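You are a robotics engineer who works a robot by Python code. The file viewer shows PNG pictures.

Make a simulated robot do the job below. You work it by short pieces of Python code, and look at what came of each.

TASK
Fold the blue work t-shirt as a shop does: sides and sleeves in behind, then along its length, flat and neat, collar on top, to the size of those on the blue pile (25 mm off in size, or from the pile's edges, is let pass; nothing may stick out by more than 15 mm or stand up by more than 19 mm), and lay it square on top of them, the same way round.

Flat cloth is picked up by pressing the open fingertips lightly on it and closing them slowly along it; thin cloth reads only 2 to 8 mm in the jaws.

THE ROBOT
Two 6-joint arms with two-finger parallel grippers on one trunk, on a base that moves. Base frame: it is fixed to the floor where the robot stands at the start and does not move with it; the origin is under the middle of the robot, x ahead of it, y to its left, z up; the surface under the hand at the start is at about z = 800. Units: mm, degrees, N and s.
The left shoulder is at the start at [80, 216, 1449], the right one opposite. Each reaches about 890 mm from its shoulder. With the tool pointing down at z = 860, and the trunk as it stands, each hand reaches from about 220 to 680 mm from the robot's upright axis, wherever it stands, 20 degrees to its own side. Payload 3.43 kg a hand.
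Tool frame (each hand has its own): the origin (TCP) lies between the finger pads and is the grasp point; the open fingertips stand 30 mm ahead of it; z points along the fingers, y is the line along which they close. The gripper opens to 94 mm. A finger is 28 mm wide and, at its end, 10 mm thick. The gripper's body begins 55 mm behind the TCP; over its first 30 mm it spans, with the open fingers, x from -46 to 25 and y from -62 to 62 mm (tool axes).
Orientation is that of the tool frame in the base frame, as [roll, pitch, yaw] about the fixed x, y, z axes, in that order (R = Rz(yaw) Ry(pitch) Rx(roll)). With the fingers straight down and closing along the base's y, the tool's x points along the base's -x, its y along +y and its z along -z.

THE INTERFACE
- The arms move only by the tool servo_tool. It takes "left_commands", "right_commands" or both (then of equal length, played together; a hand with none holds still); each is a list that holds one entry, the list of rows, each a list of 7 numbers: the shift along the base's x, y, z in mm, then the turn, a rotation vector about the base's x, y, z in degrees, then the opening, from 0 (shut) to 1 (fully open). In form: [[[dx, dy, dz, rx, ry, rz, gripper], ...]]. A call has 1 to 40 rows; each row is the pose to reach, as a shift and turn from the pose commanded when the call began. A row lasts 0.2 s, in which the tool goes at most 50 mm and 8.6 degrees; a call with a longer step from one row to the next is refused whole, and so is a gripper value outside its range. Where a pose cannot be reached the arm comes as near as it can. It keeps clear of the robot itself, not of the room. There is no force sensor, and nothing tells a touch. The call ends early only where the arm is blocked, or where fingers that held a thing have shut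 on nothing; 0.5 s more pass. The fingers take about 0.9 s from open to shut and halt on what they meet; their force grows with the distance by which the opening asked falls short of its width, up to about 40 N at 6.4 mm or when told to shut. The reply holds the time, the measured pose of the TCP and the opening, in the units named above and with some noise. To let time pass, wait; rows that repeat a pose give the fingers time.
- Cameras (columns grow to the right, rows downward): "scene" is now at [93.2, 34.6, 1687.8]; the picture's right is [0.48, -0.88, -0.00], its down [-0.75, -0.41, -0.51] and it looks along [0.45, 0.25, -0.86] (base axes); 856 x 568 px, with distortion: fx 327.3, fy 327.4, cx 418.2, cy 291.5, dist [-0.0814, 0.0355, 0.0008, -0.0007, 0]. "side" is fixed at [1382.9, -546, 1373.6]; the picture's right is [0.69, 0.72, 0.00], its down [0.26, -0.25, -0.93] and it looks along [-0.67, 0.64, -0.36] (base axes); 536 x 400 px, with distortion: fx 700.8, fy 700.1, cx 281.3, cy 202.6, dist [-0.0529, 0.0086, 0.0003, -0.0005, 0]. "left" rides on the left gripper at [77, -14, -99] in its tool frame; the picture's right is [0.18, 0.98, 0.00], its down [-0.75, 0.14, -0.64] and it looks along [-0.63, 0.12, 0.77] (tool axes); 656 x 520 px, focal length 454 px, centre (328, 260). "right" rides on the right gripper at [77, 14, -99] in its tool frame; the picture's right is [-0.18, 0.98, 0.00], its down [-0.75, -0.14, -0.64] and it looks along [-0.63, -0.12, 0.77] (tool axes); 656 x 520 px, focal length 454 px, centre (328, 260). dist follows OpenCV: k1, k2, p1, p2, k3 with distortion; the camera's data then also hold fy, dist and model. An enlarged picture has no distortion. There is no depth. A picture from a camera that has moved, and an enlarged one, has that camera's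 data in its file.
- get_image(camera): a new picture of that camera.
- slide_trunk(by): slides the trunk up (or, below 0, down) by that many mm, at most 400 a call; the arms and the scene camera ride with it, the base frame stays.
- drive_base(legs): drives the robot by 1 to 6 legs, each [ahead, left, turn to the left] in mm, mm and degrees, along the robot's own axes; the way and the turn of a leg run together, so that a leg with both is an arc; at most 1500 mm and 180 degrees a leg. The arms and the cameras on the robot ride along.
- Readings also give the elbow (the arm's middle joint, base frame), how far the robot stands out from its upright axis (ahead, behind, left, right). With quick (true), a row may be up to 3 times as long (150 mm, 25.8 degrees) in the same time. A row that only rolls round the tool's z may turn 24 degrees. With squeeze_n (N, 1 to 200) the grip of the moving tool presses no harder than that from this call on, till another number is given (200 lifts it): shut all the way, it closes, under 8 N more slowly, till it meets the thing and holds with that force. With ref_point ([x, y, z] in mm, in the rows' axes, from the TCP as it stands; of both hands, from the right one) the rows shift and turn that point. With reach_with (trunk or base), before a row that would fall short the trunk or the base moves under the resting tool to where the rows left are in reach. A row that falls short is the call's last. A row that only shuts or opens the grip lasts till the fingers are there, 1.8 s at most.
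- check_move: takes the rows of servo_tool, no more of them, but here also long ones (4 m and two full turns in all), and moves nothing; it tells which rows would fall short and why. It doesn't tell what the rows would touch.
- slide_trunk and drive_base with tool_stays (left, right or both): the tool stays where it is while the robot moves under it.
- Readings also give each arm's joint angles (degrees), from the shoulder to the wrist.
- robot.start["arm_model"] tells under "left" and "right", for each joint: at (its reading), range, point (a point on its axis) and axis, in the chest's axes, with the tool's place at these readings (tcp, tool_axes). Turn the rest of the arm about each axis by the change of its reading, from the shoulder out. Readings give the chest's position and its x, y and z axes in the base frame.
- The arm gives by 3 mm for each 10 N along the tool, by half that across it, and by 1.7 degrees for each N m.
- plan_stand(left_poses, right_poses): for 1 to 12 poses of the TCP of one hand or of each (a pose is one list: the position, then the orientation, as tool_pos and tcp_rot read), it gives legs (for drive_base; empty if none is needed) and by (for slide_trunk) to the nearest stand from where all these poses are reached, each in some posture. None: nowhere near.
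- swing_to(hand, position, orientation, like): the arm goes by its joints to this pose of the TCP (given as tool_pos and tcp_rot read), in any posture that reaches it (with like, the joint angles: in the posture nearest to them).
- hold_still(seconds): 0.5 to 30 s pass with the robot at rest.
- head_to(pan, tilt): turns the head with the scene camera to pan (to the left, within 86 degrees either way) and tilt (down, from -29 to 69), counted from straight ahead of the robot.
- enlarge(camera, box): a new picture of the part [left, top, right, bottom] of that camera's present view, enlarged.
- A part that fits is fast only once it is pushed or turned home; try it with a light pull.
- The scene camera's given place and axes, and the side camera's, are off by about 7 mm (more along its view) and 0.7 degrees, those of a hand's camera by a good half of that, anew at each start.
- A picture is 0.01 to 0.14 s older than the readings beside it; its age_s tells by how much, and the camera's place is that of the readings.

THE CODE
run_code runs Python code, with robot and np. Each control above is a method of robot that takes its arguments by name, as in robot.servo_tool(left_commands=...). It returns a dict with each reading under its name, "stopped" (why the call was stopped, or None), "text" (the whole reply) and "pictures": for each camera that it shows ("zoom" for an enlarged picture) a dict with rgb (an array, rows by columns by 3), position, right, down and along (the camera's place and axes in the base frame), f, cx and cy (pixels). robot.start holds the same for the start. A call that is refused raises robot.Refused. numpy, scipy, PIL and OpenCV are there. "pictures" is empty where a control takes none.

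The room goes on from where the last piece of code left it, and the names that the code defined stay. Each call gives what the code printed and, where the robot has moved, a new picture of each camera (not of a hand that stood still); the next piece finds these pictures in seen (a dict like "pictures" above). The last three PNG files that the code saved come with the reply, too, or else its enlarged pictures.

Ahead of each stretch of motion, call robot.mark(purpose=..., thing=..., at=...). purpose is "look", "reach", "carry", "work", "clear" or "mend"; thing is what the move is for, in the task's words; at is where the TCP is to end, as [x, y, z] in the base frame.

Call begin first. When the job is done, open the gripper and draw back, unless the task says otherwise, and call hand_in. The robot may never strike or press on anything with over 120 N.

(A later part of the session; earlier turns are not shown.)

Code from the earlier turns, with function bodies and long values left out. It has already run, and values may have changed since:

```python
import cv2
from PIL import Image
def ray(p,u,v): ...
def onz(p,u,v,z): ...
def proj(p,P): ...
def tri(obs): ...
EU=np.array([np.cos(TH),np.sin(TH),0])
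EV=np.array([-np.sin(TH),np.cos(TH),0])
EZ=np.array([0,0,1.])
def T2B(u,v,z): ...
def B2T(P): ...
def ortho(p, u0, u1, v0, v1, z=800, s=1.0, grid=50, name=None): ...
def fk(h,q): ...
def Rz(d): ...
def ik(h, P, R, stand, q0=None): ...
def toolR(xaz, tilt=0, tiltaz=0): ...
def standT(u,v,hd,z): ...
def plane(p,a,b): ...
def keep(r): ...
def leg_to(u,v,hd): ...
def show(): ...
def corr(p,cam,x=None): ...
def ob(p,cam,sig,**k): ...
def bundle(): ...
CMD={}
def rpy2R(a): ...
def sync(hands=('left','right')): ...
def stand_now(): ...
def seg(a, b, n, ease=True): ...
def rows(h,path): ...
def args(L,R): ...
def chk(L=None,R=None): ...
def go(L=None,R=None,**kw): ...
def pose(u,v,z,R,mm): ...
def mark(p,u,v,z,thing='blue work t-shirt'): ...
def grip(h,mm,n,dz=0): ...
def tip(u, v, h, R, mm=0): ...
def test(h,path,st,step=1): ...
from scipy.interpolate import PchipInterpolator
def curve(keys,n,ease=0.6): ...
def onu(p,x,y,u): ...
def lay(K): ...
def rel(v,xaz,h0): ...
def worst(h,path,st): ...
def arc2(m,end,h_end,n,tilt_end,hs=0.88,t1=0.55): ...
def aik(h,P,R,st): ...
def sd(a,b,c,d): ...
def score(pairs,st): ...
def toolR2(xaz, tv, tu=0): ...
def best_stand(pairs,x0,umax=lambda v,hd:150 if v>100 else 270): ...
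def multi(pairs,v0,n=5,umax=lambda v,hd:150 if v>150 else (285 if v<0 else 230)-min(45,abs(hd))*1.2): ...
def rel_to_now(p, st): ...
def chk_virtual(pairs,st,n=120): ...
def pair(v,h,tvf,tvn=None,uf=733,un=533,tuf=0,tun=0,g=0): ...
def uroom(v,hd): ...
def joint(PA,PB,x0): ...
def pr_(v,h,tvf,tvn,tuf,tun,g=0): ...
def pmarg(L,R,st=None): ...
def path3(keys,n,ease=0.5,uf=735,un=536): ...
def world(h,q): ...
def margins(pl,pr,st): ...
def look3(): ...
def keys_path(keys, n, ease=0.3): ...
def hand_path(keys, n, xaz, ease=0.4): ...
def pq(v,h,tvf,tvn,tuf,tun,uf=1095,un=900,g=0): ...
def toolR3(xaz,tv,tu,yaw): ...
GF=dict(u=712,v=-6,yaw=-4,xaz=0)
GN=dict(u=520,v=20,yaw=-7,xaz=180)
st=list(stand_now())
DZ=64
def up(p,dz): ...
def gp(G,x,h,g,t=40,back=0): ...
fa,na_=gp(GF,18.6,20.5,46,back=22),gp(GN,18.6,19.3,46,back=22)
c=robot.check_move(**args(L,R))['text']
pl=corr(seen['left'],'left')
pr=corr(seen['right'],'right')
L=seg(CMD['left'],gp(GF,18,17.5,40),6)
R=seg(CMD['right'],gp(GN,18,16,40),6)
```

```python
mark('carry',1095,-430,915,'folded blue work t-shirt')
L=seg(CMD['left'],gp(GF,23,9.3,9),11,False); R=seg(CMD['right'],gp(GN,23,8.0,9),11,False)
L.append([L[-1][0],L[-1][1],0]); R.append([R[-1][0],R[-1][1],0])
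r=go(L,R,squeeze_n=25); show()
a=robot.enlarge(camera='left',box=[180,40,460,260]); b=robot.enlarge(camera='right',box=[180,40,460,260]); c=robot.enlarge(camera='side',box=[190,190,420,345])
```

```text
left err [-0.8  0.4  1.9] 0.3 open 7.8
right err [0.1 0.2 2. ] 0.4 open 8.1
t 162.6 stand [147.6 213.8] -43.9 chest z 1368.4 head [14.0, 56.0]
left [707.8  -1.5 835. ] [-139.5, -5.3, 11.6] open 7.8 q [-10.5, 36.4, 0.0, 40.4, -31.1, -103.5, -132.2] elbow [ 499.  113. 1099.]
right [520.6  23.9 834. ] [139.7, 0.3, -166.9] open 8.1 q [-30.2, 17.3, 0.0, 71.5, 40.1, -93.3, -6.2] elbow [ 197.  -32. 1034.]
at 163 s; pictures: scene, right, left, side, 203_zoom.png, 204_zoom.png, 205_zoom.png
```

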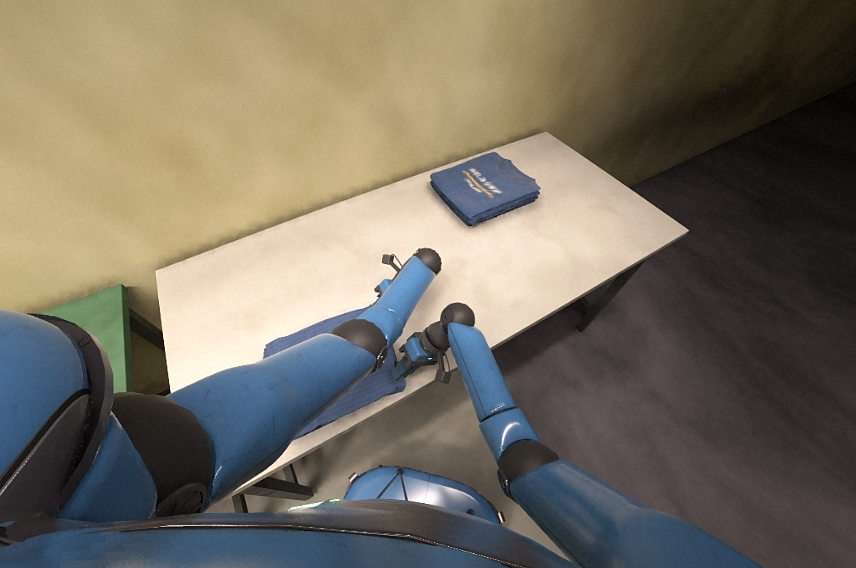

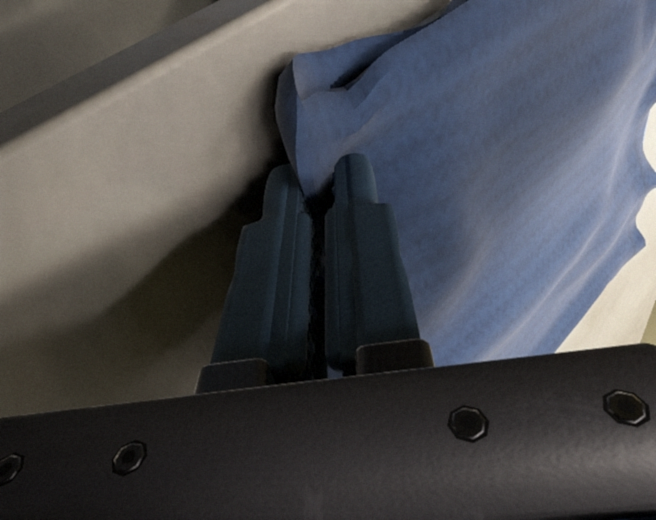

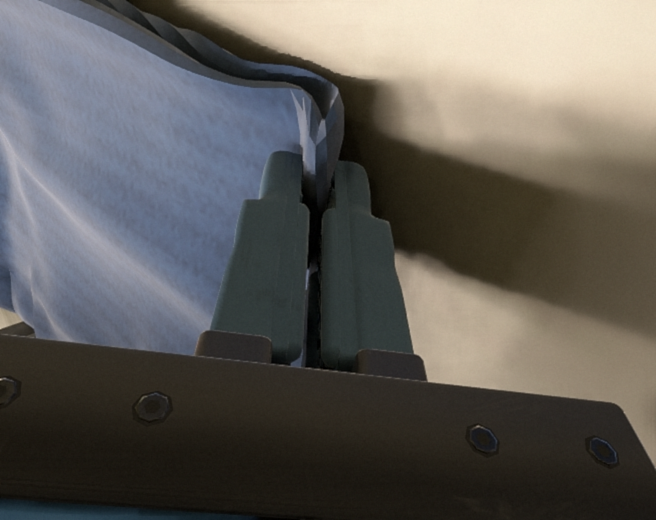

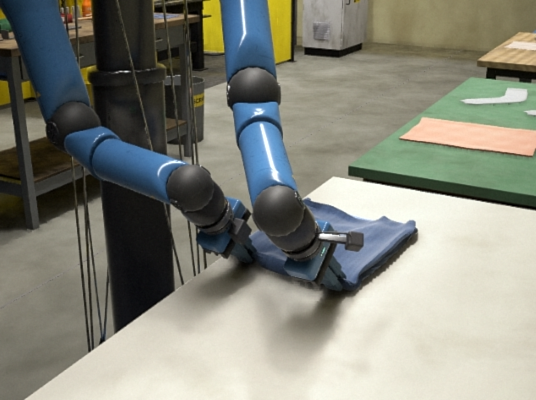

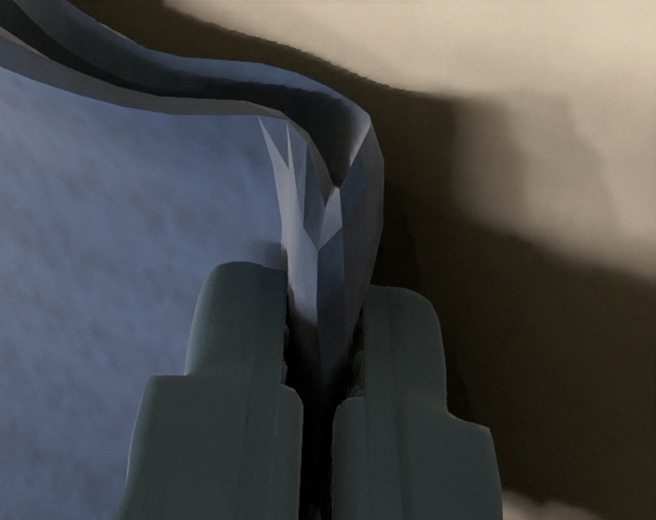

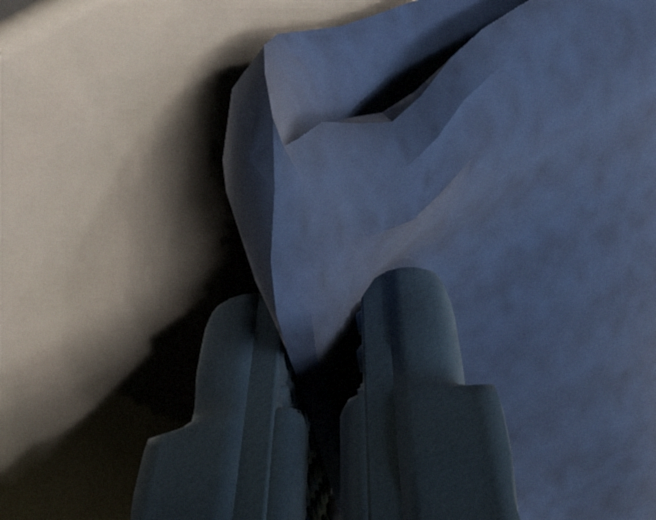

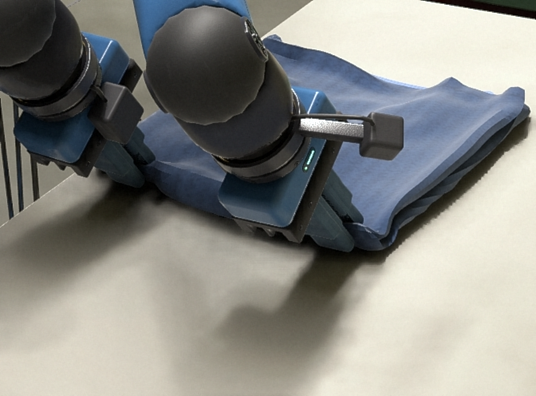

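```python
DG=192.5
def two(mu,mv,h,yl,dh,tvf,tvn,tuf,tun,yf,yn,g=0):
    hd=np.sqrt(DG**2-dh**2)/2; a=np.radians(yl)
    return (tip(mu+hd*np.cos(a),mv+hd*np.sin(a),h+dh/2,toolR3(0,tvf,tuf,yf),g),tip(mu-hd*np.cos(a),mv-hd*np.sin(a),h-dh/2,toolR3(180,tvn,tun,yn),g))
def path2(keys,n,ease=0.5):
    K=np.array(keys,float); d=np.r_[0,np.cumsum(np.linalg.norm(np.diff(K[:,:3],axis=0),axis=1)+2*np.abs(np.diff(K[:,5]))+1e-3)]
    f=PchipInterpolator(d/d[-1],K); t=np.arange(1,n+1)/n; t=(1-ease)*t+ease*(0.5-0.5*np.cos(np.pi*t))
    P=[two(*k) for k in f(np.clip(t,0,1))]; return [p[0] for p in P],[p[1] for p in P]
print([B2T(CMD[h][0]+30*CMD[h][1][:,2]).round(1) for h in CMD])
KU=[(618.2,30,9,-7.7,1,-40,-40,7,0,-4,-7),(618,24,40,-7,1,-30,-30,11,5,-3.5,-6),(622,-15,115,-5,4,0,0,15,14,-2,-4),(645,-75,235,-3,7,32,30,20,22,-1,-2),(710,-160,360,-1,9,56,52,23,27,0,-1),(880,-278,430,0,9,68,62,24,28,0,0)]
L,R=path2(KU,34)
print([score([p],stand_now())[:2] for p in list(zip(L,R))[::3]]); c=robot.check_move(**args(L,R))['text']; print(c)
if 'every row' in c:
    r=go(L[:21],R[:21]); show(); c=robot.enlarge(camera='side',box=[136,0,536,300])
```

```text
[array([713.6,  16.9, 810.3]), array([522.8,  42.8, 809. ])]
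[(28.1, 'arms'), (17.7, 'arms'), (13.2, 'arms'), (16.5, 'arms'), (23.3, 'arms'), (28.4, 'rq6'), (39.1, 'rin'), (53.4, 'rin'), (63.1, 'arms'), (61.7, 'arms'), (55.4, 'arms'), (23.9, 'lreach')]
every row is in reach
left err [ 0.2  0.3 -0.9] 0.2 open 6.7
right err [ 0.1  0.9 -0. ] 0.2 open 6.7
t 168.0 stand [147.6 213.8] -43.9 chest z 1368.4 head [14.0, 56.0]
left [ 772.7 -116.2 1154.9] [126.7, -13.7, 37.7] open 6.7 q [4.2, 27.3, 0.0, 110.6, 18.3, -85.8, -122.0] elbow [ 510.  185. 1064.]
right [ 578.9 -112.3 1147.7] [-129.2, 17.5, -141.3] open 6.7 q [-47.1, 26.4, 0.0, 111.6, -45.2, -100.8, -31.4] elbow [ 252.   13. 1060.]
at 168 s; pictures: scene, right, left, side, 209_zoom.png
```

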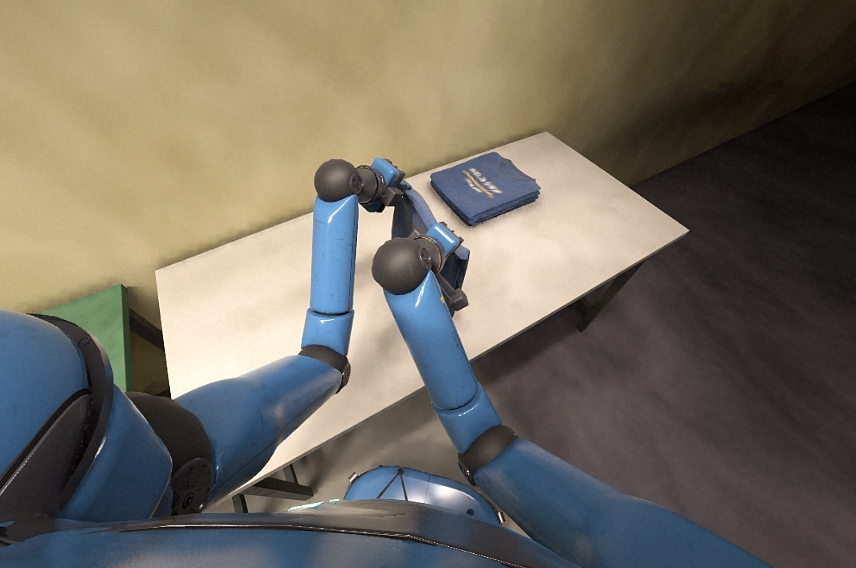

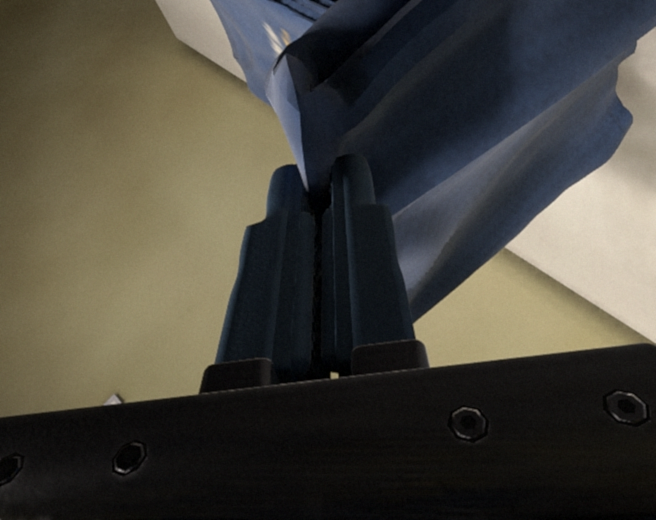

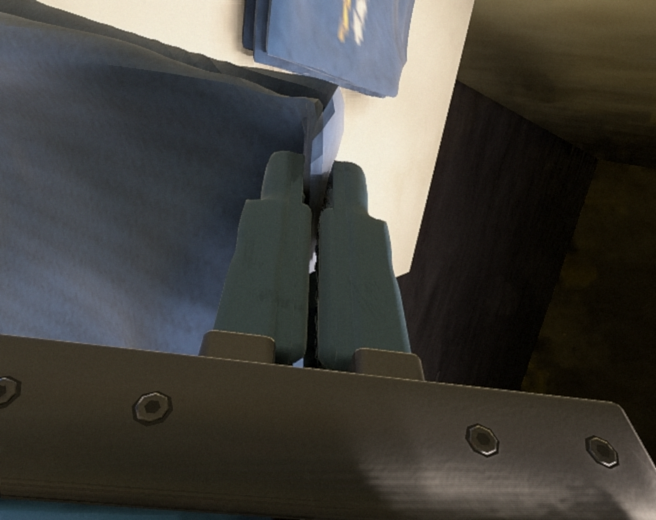

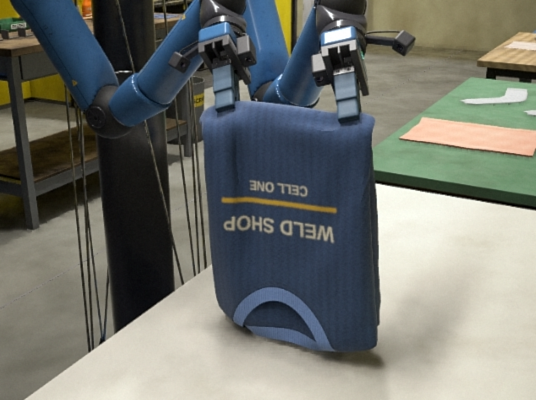

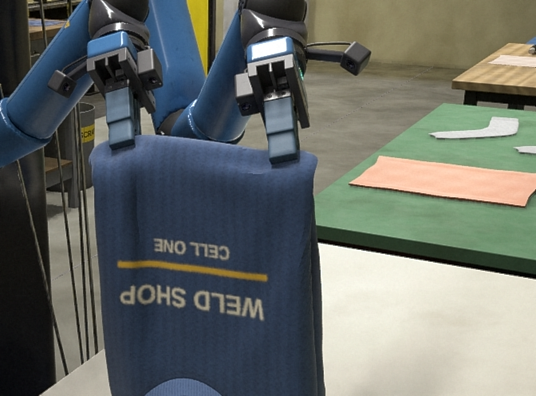

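```python
r=go(L[21:],R[21:]); show()
pd=corr(seen['side'],'side')
def orthov(p,v,u0,u1,z0,z1,s=2,grid=20):
    us=np.arange(u0,u1,1/s); zs=np.arange(z1,z0,-1/s); U,Z=np.meshgrid(us,zs)
    P=U[...,None]*EU+v*EV+Z[...,None]*EZ; q=proj(p,P).astype(np.float32)
    im=cv2.remap(np.ascontiguousarray(p['rgb']),q[...,0],q[...,1],cv2.INTER_CUBIC); ov=im.copy()
    for u in range(u0,u1,grid): x=int((u-u0)*s); cv2.line(ov,(x,0),(x,im.shape[0]),(255,255,0),1)
    for z in range(z0,z1,grid): y=int((z1-z)*s); cv2.line(ov,(0,y),(im.shape[1],y),(255,255,0),1)
    im=cv2.addWeighted(ov,.25,im,.75,0)
    for u in range(u0,u1,grid): cv2.putText(im,str(u),(int((u-u0)*s)+1,12),0,.35,(255,0,0),1)
    for z in range(z0,z1,grid): cv2.putText(im,str(z),(2,int((z1-z)*s)-2),0,.35,(255,0,0),1)
    return im
Image.fromarray(orthov(pd,-290,700,1060,840,1300)).save('o1.png')
```

```text
left err [-0.4  0.4 -0.7] 0.2 open 6.7
right err [0.4 1.1 0.4] 0.3 open 6.4
t 173.2 stand [147.5 213.8] -43.9 chest z 1368.4 head [14.0, 56.0]
left [ 963.6 -252.2 1245.1] [110.4, -8.7, 42.3] open 6.7 q [7.2, 64.2, 0.0, 45.6, 35.9, -48.3, -135.3] elbow [ 631.  108. 1244.]
right [ 770.1 -253.5 1239.3] [-115.4, 12.8, -134.9] open 6.4 q [-35.1, 57.8, 0.0, 60.5, -47.2, -71.7, -30.5] elbow [ 380.  -49. 1207.]
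at 173 s; pictures: scene, right, left, side, o1.png
```

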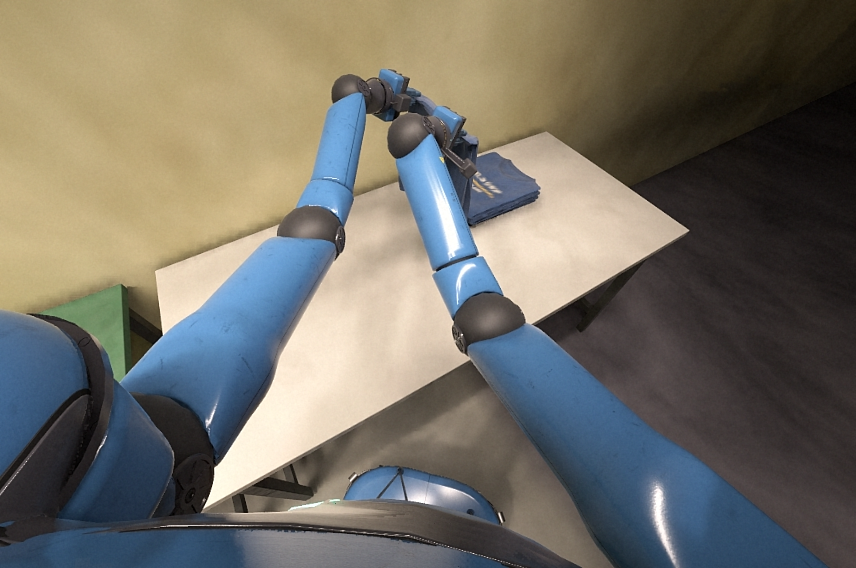

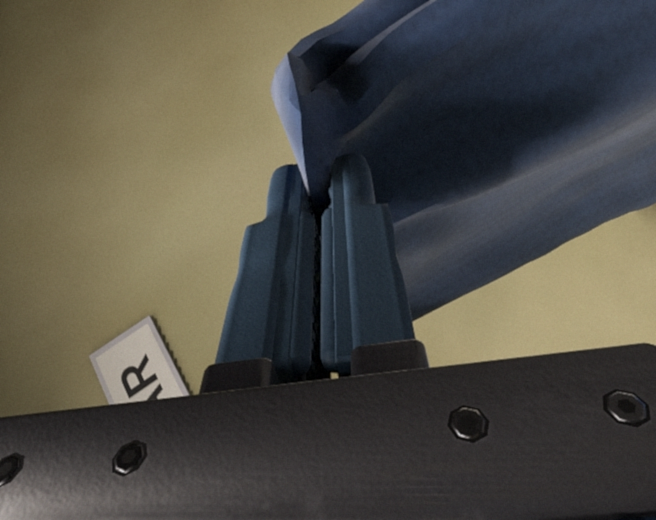

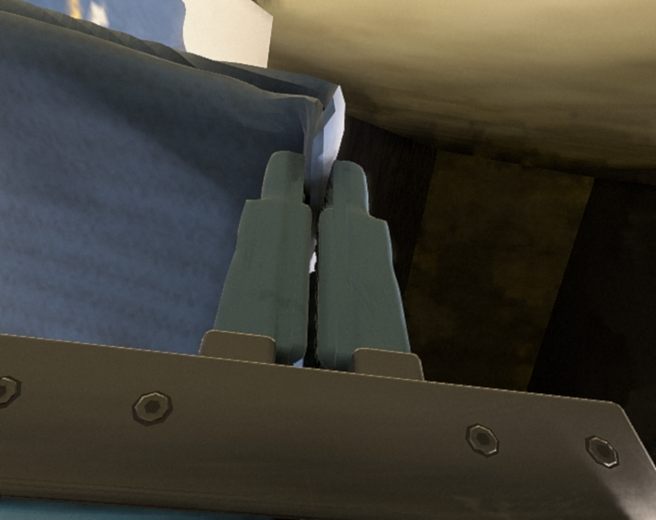

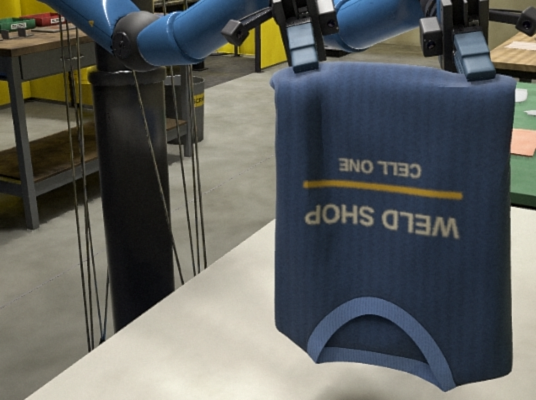

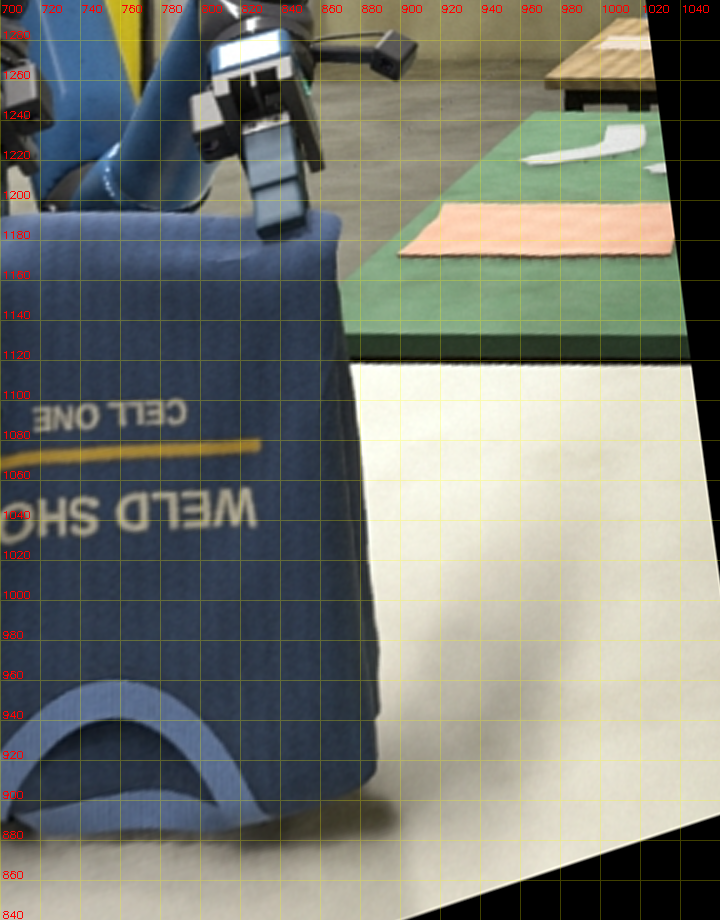

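```python
S9=dict(seen); pd=corr(S9['side'],'side')
Image.fromarray(orthov(pd,-290,700,1060,840,1300)).save('o1.png')
def onv(p,x,y,v):
    o,d=ray(p,x,y); return B2T(o+d*(v-o@EV)/(d@EV))
print([B2T(CMD[h][0]+30*CMD[h][1][:,2]).round(1) for h in CMD],[onv(pd,*uv,-283).round() for uv in [(481,78),(306,70)]])
```

```text
[array([ 976.1, -278. , 1235.5]), array([ 783.9, -278. , 1226.5])] [array([ 976., -283., 1243.]), array([ 786., -283., 1234.])]
at 173 s; pictures: o1.png
```

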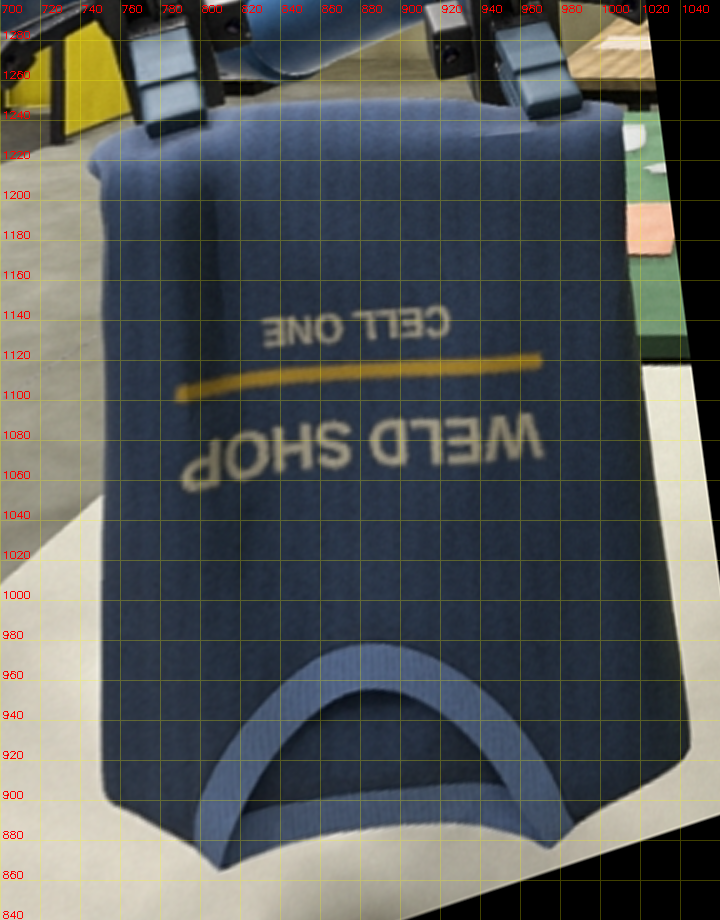

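```python
def bright(z_,k,nm): Image.fromarray(np.clip(255*(z_['rgb']/255.)**(1/k),0,255).astype(np.uint8)).save(nm)
bright(robot.enlarge(camera='scene',box=[370,80,520,240])['pictures']['zoom'],1.6,'o1.png')
bright(robot.enlarge(camera='right',box=[256,0,656,320])['pictures']['zoom'],1.8,'o2.png')
bright(robot.enlarge(camera='side',box=[236,40,536,400])['pictures']['zoom'],1.6,'o3.png')
```

```text
at 174 s; pictures: o1.png, o2.png, o3.png
```

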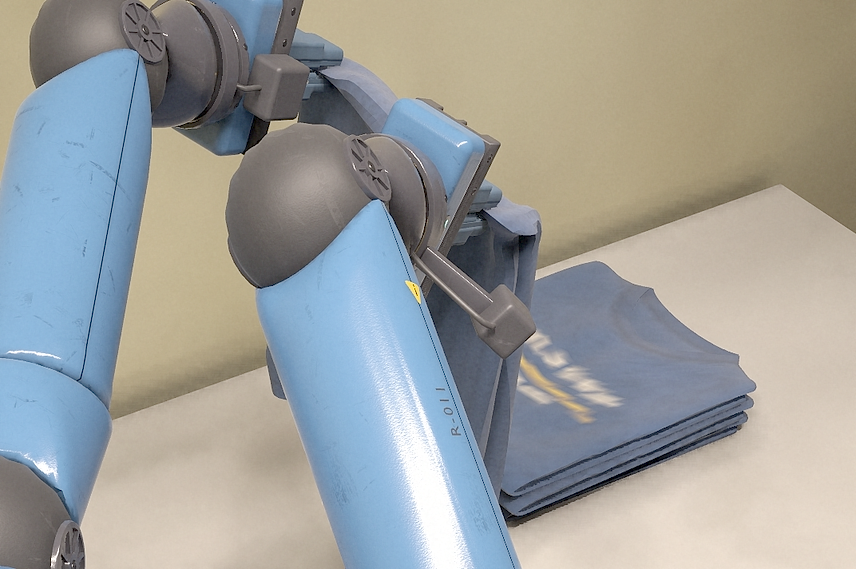

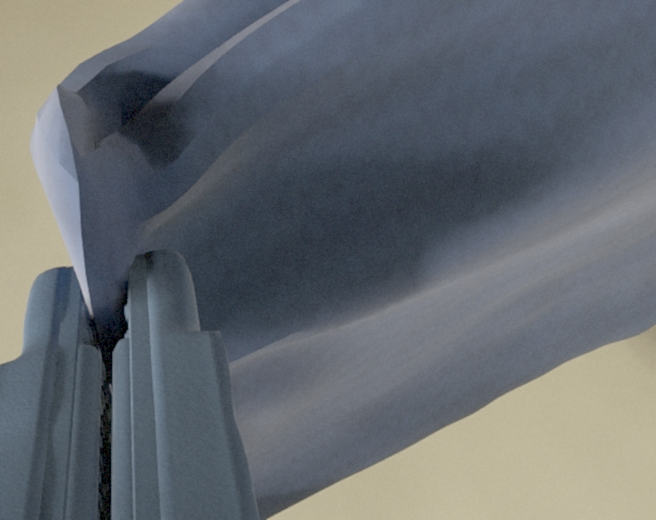

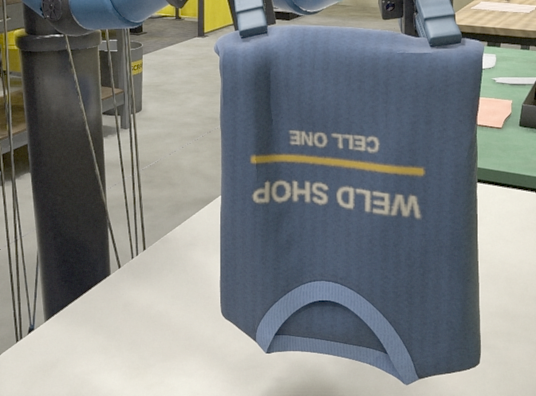

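```python
L,R=path2([(880,-278,430,0,9,68,62,24,28,0,0),(880,-278,446,0,0,68,62,24,28,0,0)],3)
c=robot.check_move(**args(L,R))['text']; print(c,pmarg(L,R))
if 'every row' in c:
    r=go(L,R)
    r=keep(robot.drive_base(legs=[leg_to(264,-385,-44)])); sync(); show()
    print([B2T(CMD[h][0]+30*CMD[h][1][:,2]).round(1) for h in CMD])
```

```text
every row is in reach (25.0, 'lreach', 0)
left err [-0.3 -0.1 -0.6] 0.3 open 6.7
right err [0.  0.2 0.2] 0.3 open 6.4
t 182.3 stand [ 270.6 -388.1] -44.1 chest z 1368.4 head [14.0, 56.0]
left [1080.  -856.8 1257. ] [110.4, -8.7, 42.0] open 6.7 q [7.2, 65.0, 0.0, 46.1, 35.2, -49.4, -134.3] elbow [ 749. -496. 1249.]
right [ 886.  -857.6 1259.5] [-114.9, 12.7, -135.0] open 6.4 q [-35.1, 59.2, 0.0, 61.3, -47.1, -72.9, -32.2] elbow [ 500. -651. 1215.]
[array([1092. , -882.2, 1246.7]), array([ 900. , -881. , 1247.2])]
at 182 s; pictures: scene, right, left, side
```

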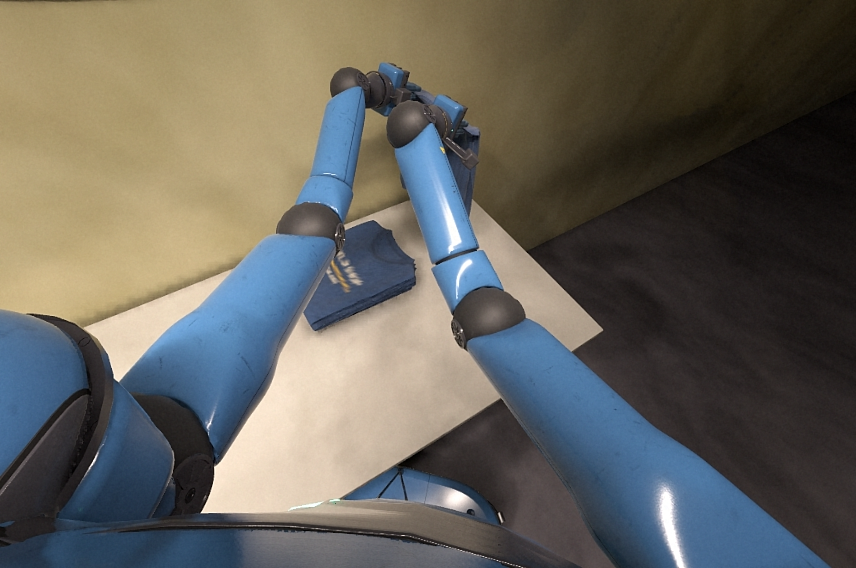

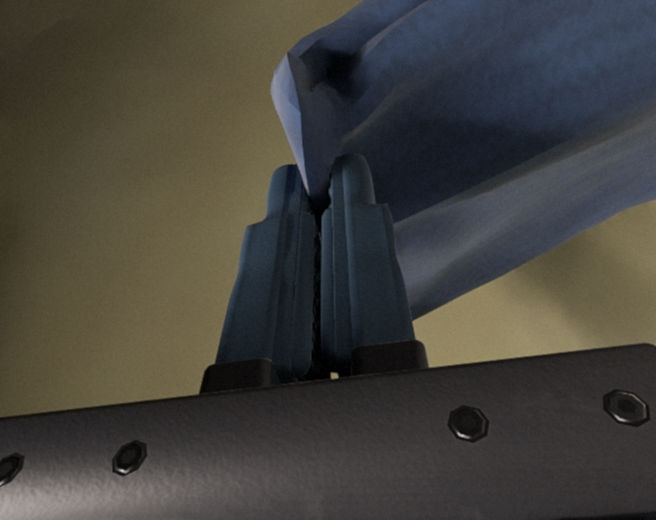

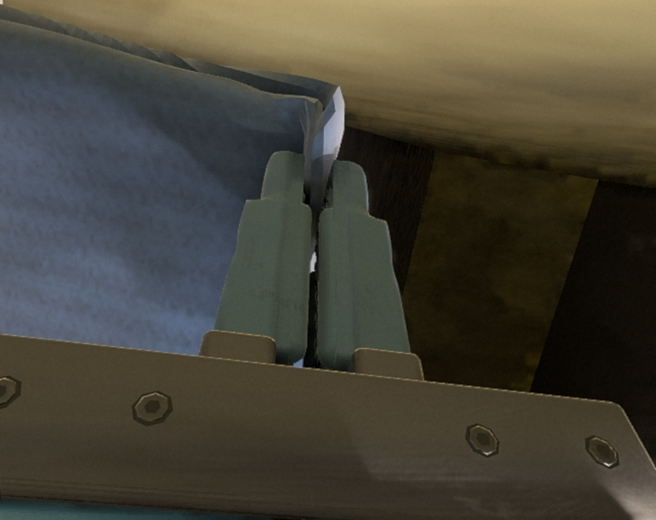

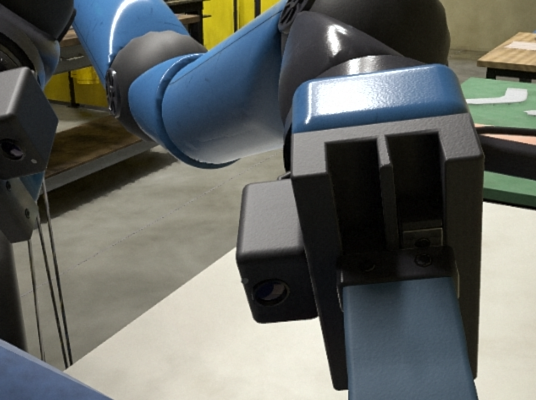

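```python
zq=robot.enlarge(camera='scene',box=[285,205,445,345])['pictures']['zoom']
ortho(corr(zq,'scene'),800,1200,-830,-370,852,2,20,'o1.png')
r=keep(robot.slide_trunk(by=-128)); sync(); show()
bright(robot.enlarge(camera='scene',box=[340,100,520,280])['pictures']['zoom'],1.5,'o2.png')
```

```text
t 186.2 stand [ 270.6 -388.3] -44.1 chest z 1241.0 head [14.0, 56.0]
left [1079.6 -857.6 1130.2] [110.4, -8.7, 42.0] open 6.7 q [7.1, 65.1, 0.0, 45.9, 35.2, -49.3, -134.3] elbow [ 749. -497. 1122.]
right [ 885.9 -858.2 1132.1] [-114.9, 12.7, -135.0] open 6.4 q [-35.1, 59.3, 0.0, 61.2, -47.1, -72.8, -32.2] elbow [ 501. -652. 1088.]
at 186 s; pictures: scene, right, left, side, o1.png, o2.png
```

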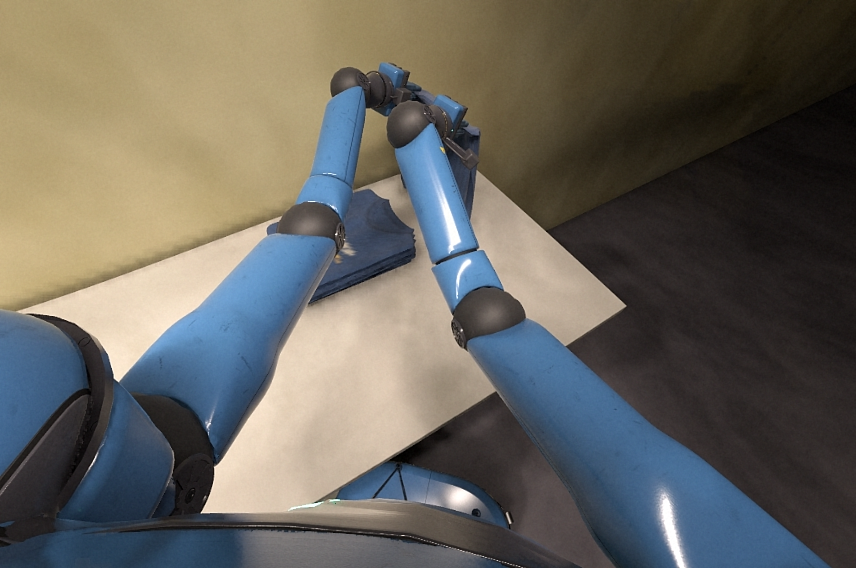

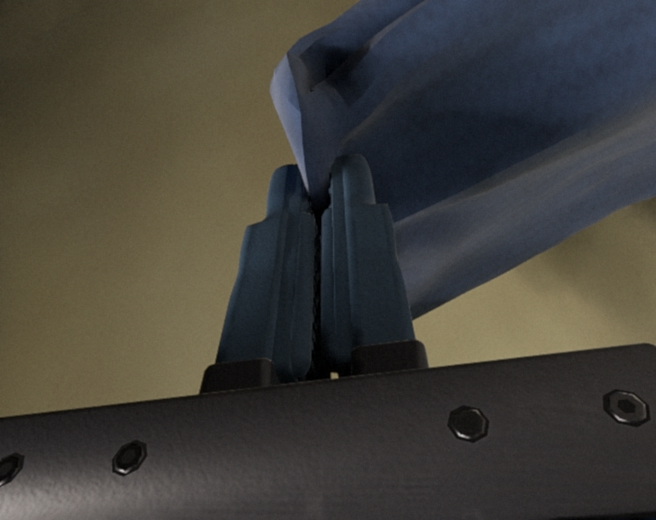

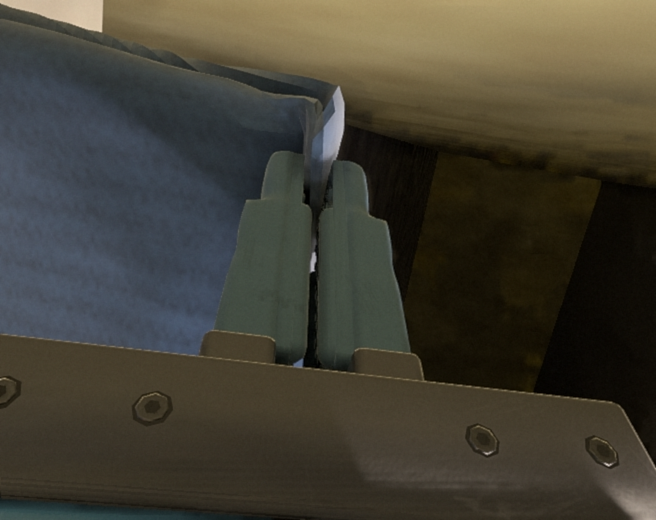

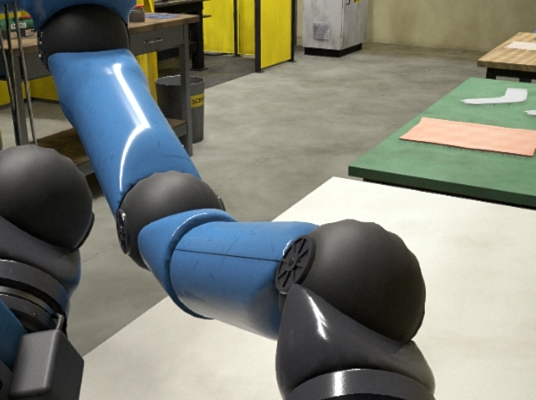

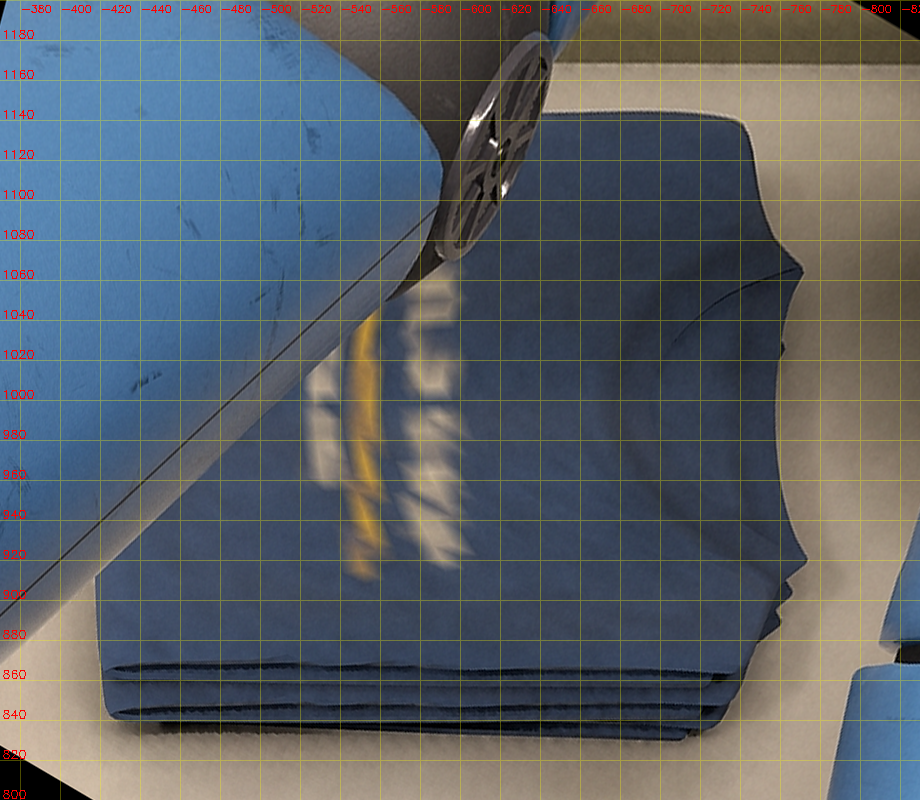

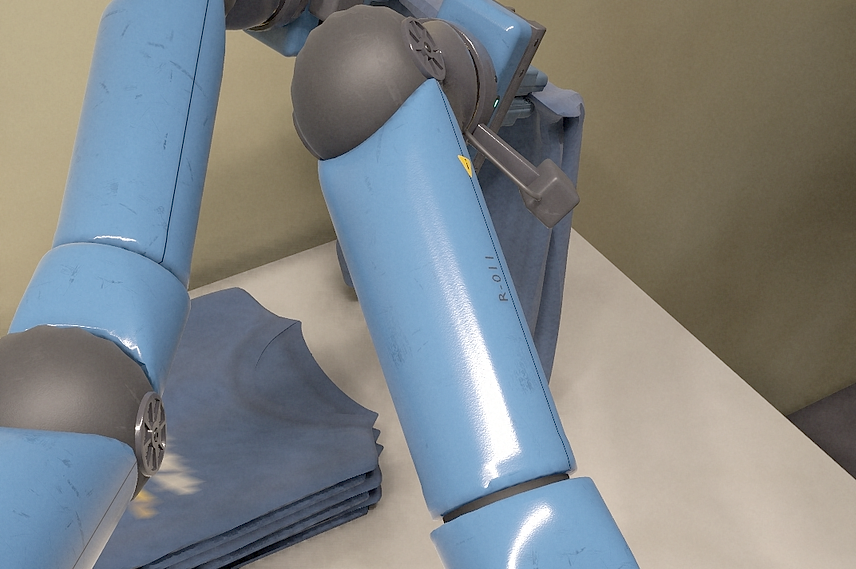

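```python
r=keep(robot.drive_base(legs=[leg_to(270,-200,-44.1)])); sync(); show()
print([B2T(CMD[h][0]+30*CMD[h][1][:,2]).round(1) for h in CMD])
bright(robot.enlarge(camera='scene',box=[340,100,520,280])['pictures']['zoom'],1.5,'o2.png')
```

```text
t 191.4 stand [ 265.9 -201.5] -44.3 chest z 1241.0 head [14.0, 56.0]
left [1079.5 -669.4 1128.8] [110.4, -8.7, 42.0] open 6.7 q [7.2, 64.9, 0.0, 46.1, 35.3, -49.3, -134.3] elbow [ 750. -309. 1121.]
right [ 885.7 -670.1 1131.2] [-114.9, 12.6, -135.1] open 6.4 q [-35.1, 59.2, 0.0, 61.2, -47.2, -72.8, -32.1] elbow [ 501. -463. 1087.]
[array([1091.5, -694.8, 1118.5]), array([ 899.7, -693.6, 1118.9])]
at 192 s; pictures: scene, right, left, side, o2.png
```

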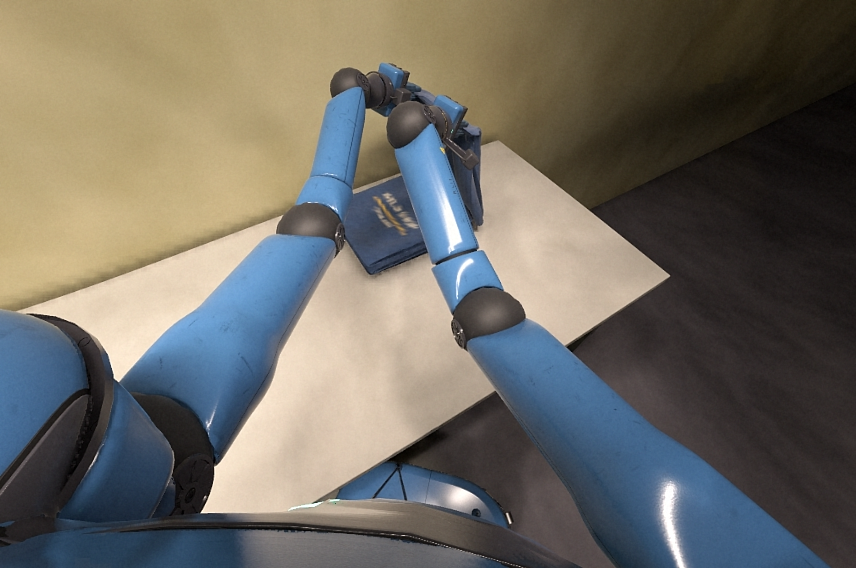

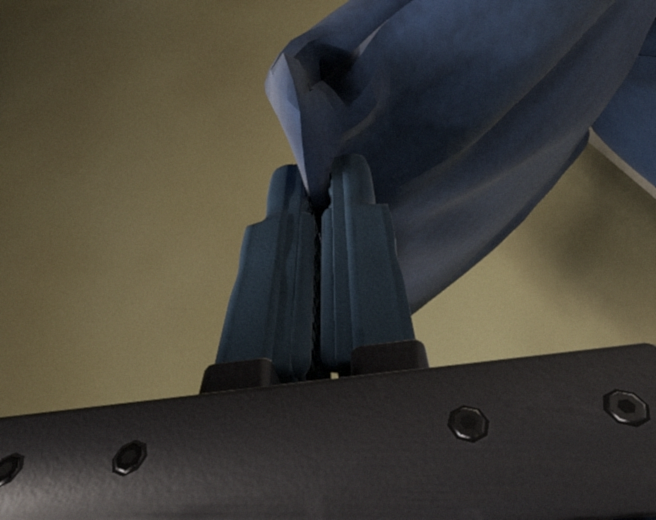

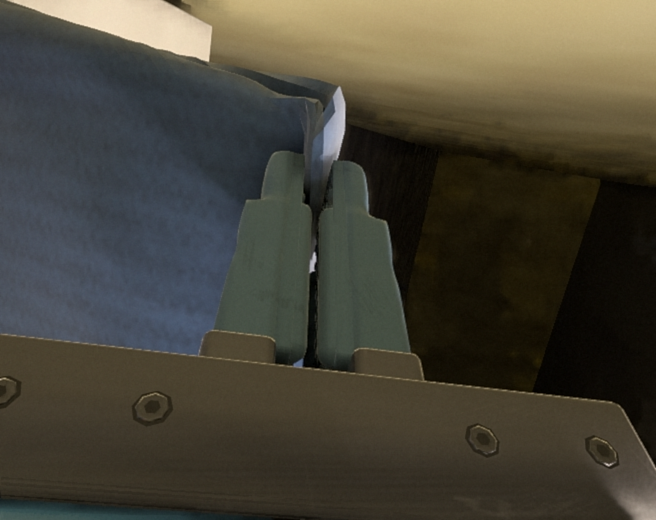

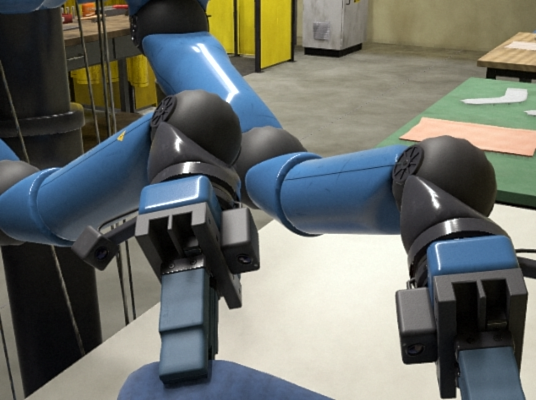

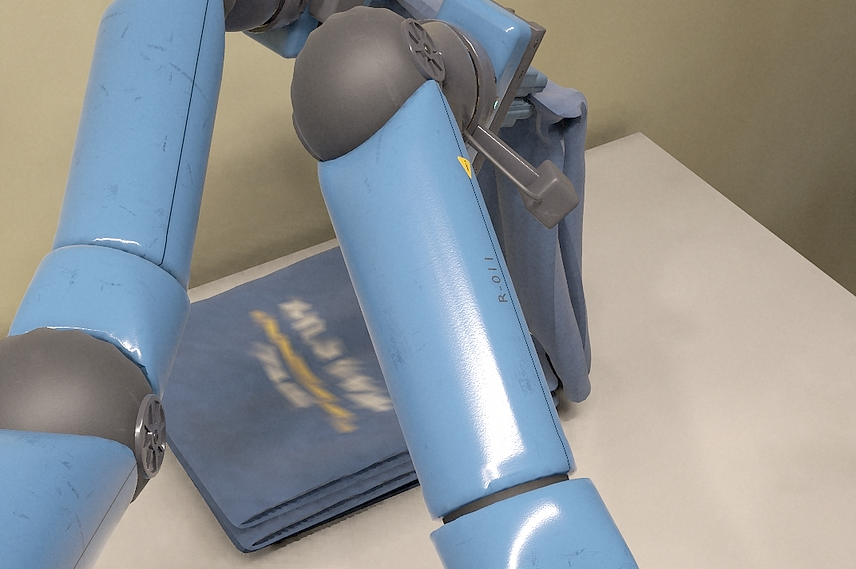

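```python
KL=[(995.6,-694,317.5,-0.3,0,68,62,24,28,0,0),(997,-635,298,0,0,64,57,22,26,0,0),(999,-570,257,0,0,59,51,20,24,0,0),(999.5,-517,202,0,0,55,46,18,22,0,0),(999.5,-475,140,0,0,52,42,16,20,0,0),(999.5,-448,88,0,0,50,40,15,18,0,0)]
L,R=path2(KL,26)
print([score([p],stand_now())[:2] for p in list(zip(L,R))[1::3]]); c=robot.check_move(**args(L,R))['text']; print(c)
if 'every row' in c:
    r=go(L[:18],R[:18]); show()
    print([B2T(CMD[h][0]+30*CMD[h][1][:,2]).round(1) for h in CMD])
    bright(robot.enlarge(camera='scene',box=[330,130,520,300])['pictures']['zoom'],1.5,'o2.png')
```

```text
[(34.1, 'lreach'), (46.7, 'lreach'), (49.8, 'arms'), (45.9, 'arms'), (37.8, 'rreach'), (26.9, 'rreach'), (14.7, 'rreach'), (2.2, 'rreach'), (-8.2, 'rreach')]
right hand would fall short: row 26 (row 26: the arm is stretched; short by 8.0 mm and 0.0 degrees; the last pose is in reach with the trunk moved by -350.0 mm; with reach_with the robot looks for a place from which the rows are in reach)
at 192 s; pictures: scene, side
```

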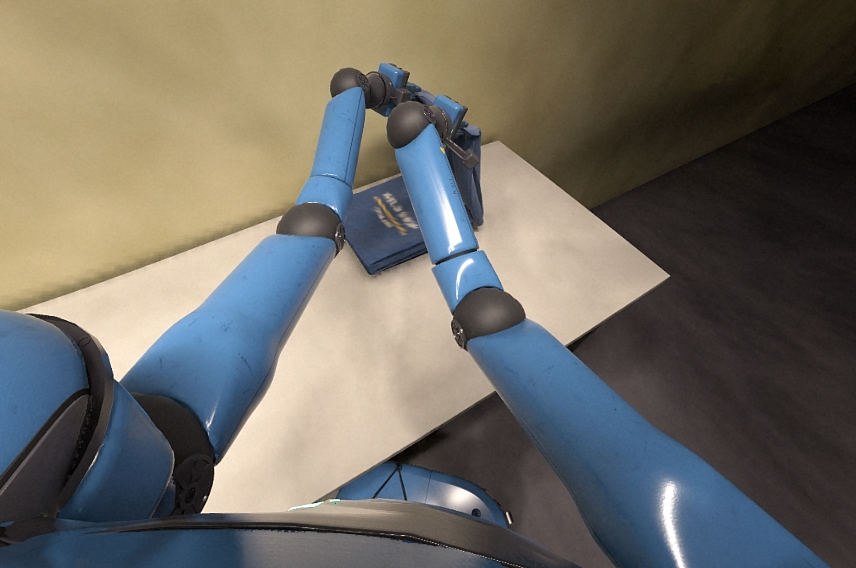

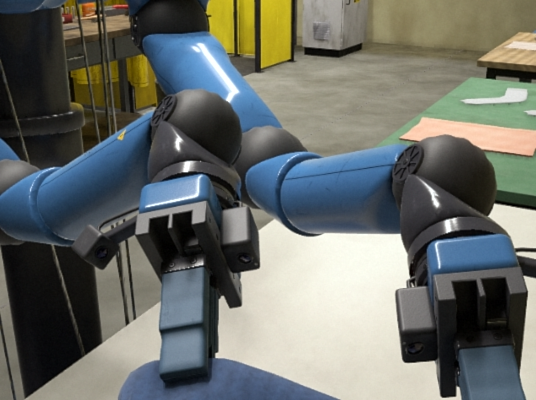

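```python
KL=[(995.6,-694,317.5,-0.3,0,68,62,24,28,0,0),(997,-635,298,0,0,64,57,22,27,0,0),(999,-570,257,0,0,59,51,20,27,0,0),(999.5,-517,202,0,0,55,46,18,27,0,0),(999.5,-475,140,0,0,52,42,16,27,0,0),(999.5,-448,88,0,0,50,40,15,27,0,0)]
L,R=path2(KL,26)
print([score([p],stand_now())[:2] for p in list(zip(L,R))[1::3]],score([two(999.5,-434,78,0,0,48,38,15,27,0,0),two(999.5,-400,112,0,0,44,32,15,27,0,0)],stand_now())); c=robot.check_move(**args(L,R))['text']; print(c)
if 'every row' in c:
    r=go(L[:18],R[:18]); show()
    print([B2T(CMD[h][0]+30*CMD[h][1][:,2]).round(1) for h in CMD])
    bright(robot.enlarge(camera='scene',box=[330,130,520,300])['pictures']['zoom'],1.5,'o2.png')
```

```text
[(34.1, 'lreach'), (46.7, 'lreach'), (54.5, 'arms'), (52.5, 'arms'), (46.7, 'rin'), (35.7, 'rin'), (27.1, 'rin'), (20.7, 'rin'), (16.4, 'rin')] (5.5, 'rin', 1)
every row is in reach
left err [-0.3 -0.3 -0.1] 0.3 open 6.7
right err [-0.1 -0.5 -0.5] 0.2 open 6.4
t 196.0 stand [ 265.9 -201.7] -44.4 chest z 1241.0 head [14.0, 56.0]
left [1086.7 -471.1  988.2] [125.2, -9.9, 33.8] open 6.7 q [23.2, 45.5, 0.0, 67.8, 39.8, -73.9, -147.7] elbow [ 741. -204. 1014.]
right [ 889.5 -475.8  990. ] [-132.9, 19.3, -140.7] open 6.4 q [-49.9, 53.2, 0.0, 55.9, -41.9, -80.8, -9.0] elbow [ 485. -381. 1054.]
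[array([1095.8, -493.8,  971.2]), array([ 903.2, -493.8,  971.2])]
at 196 s; pictures: scene, right, left, side, o2.png
```

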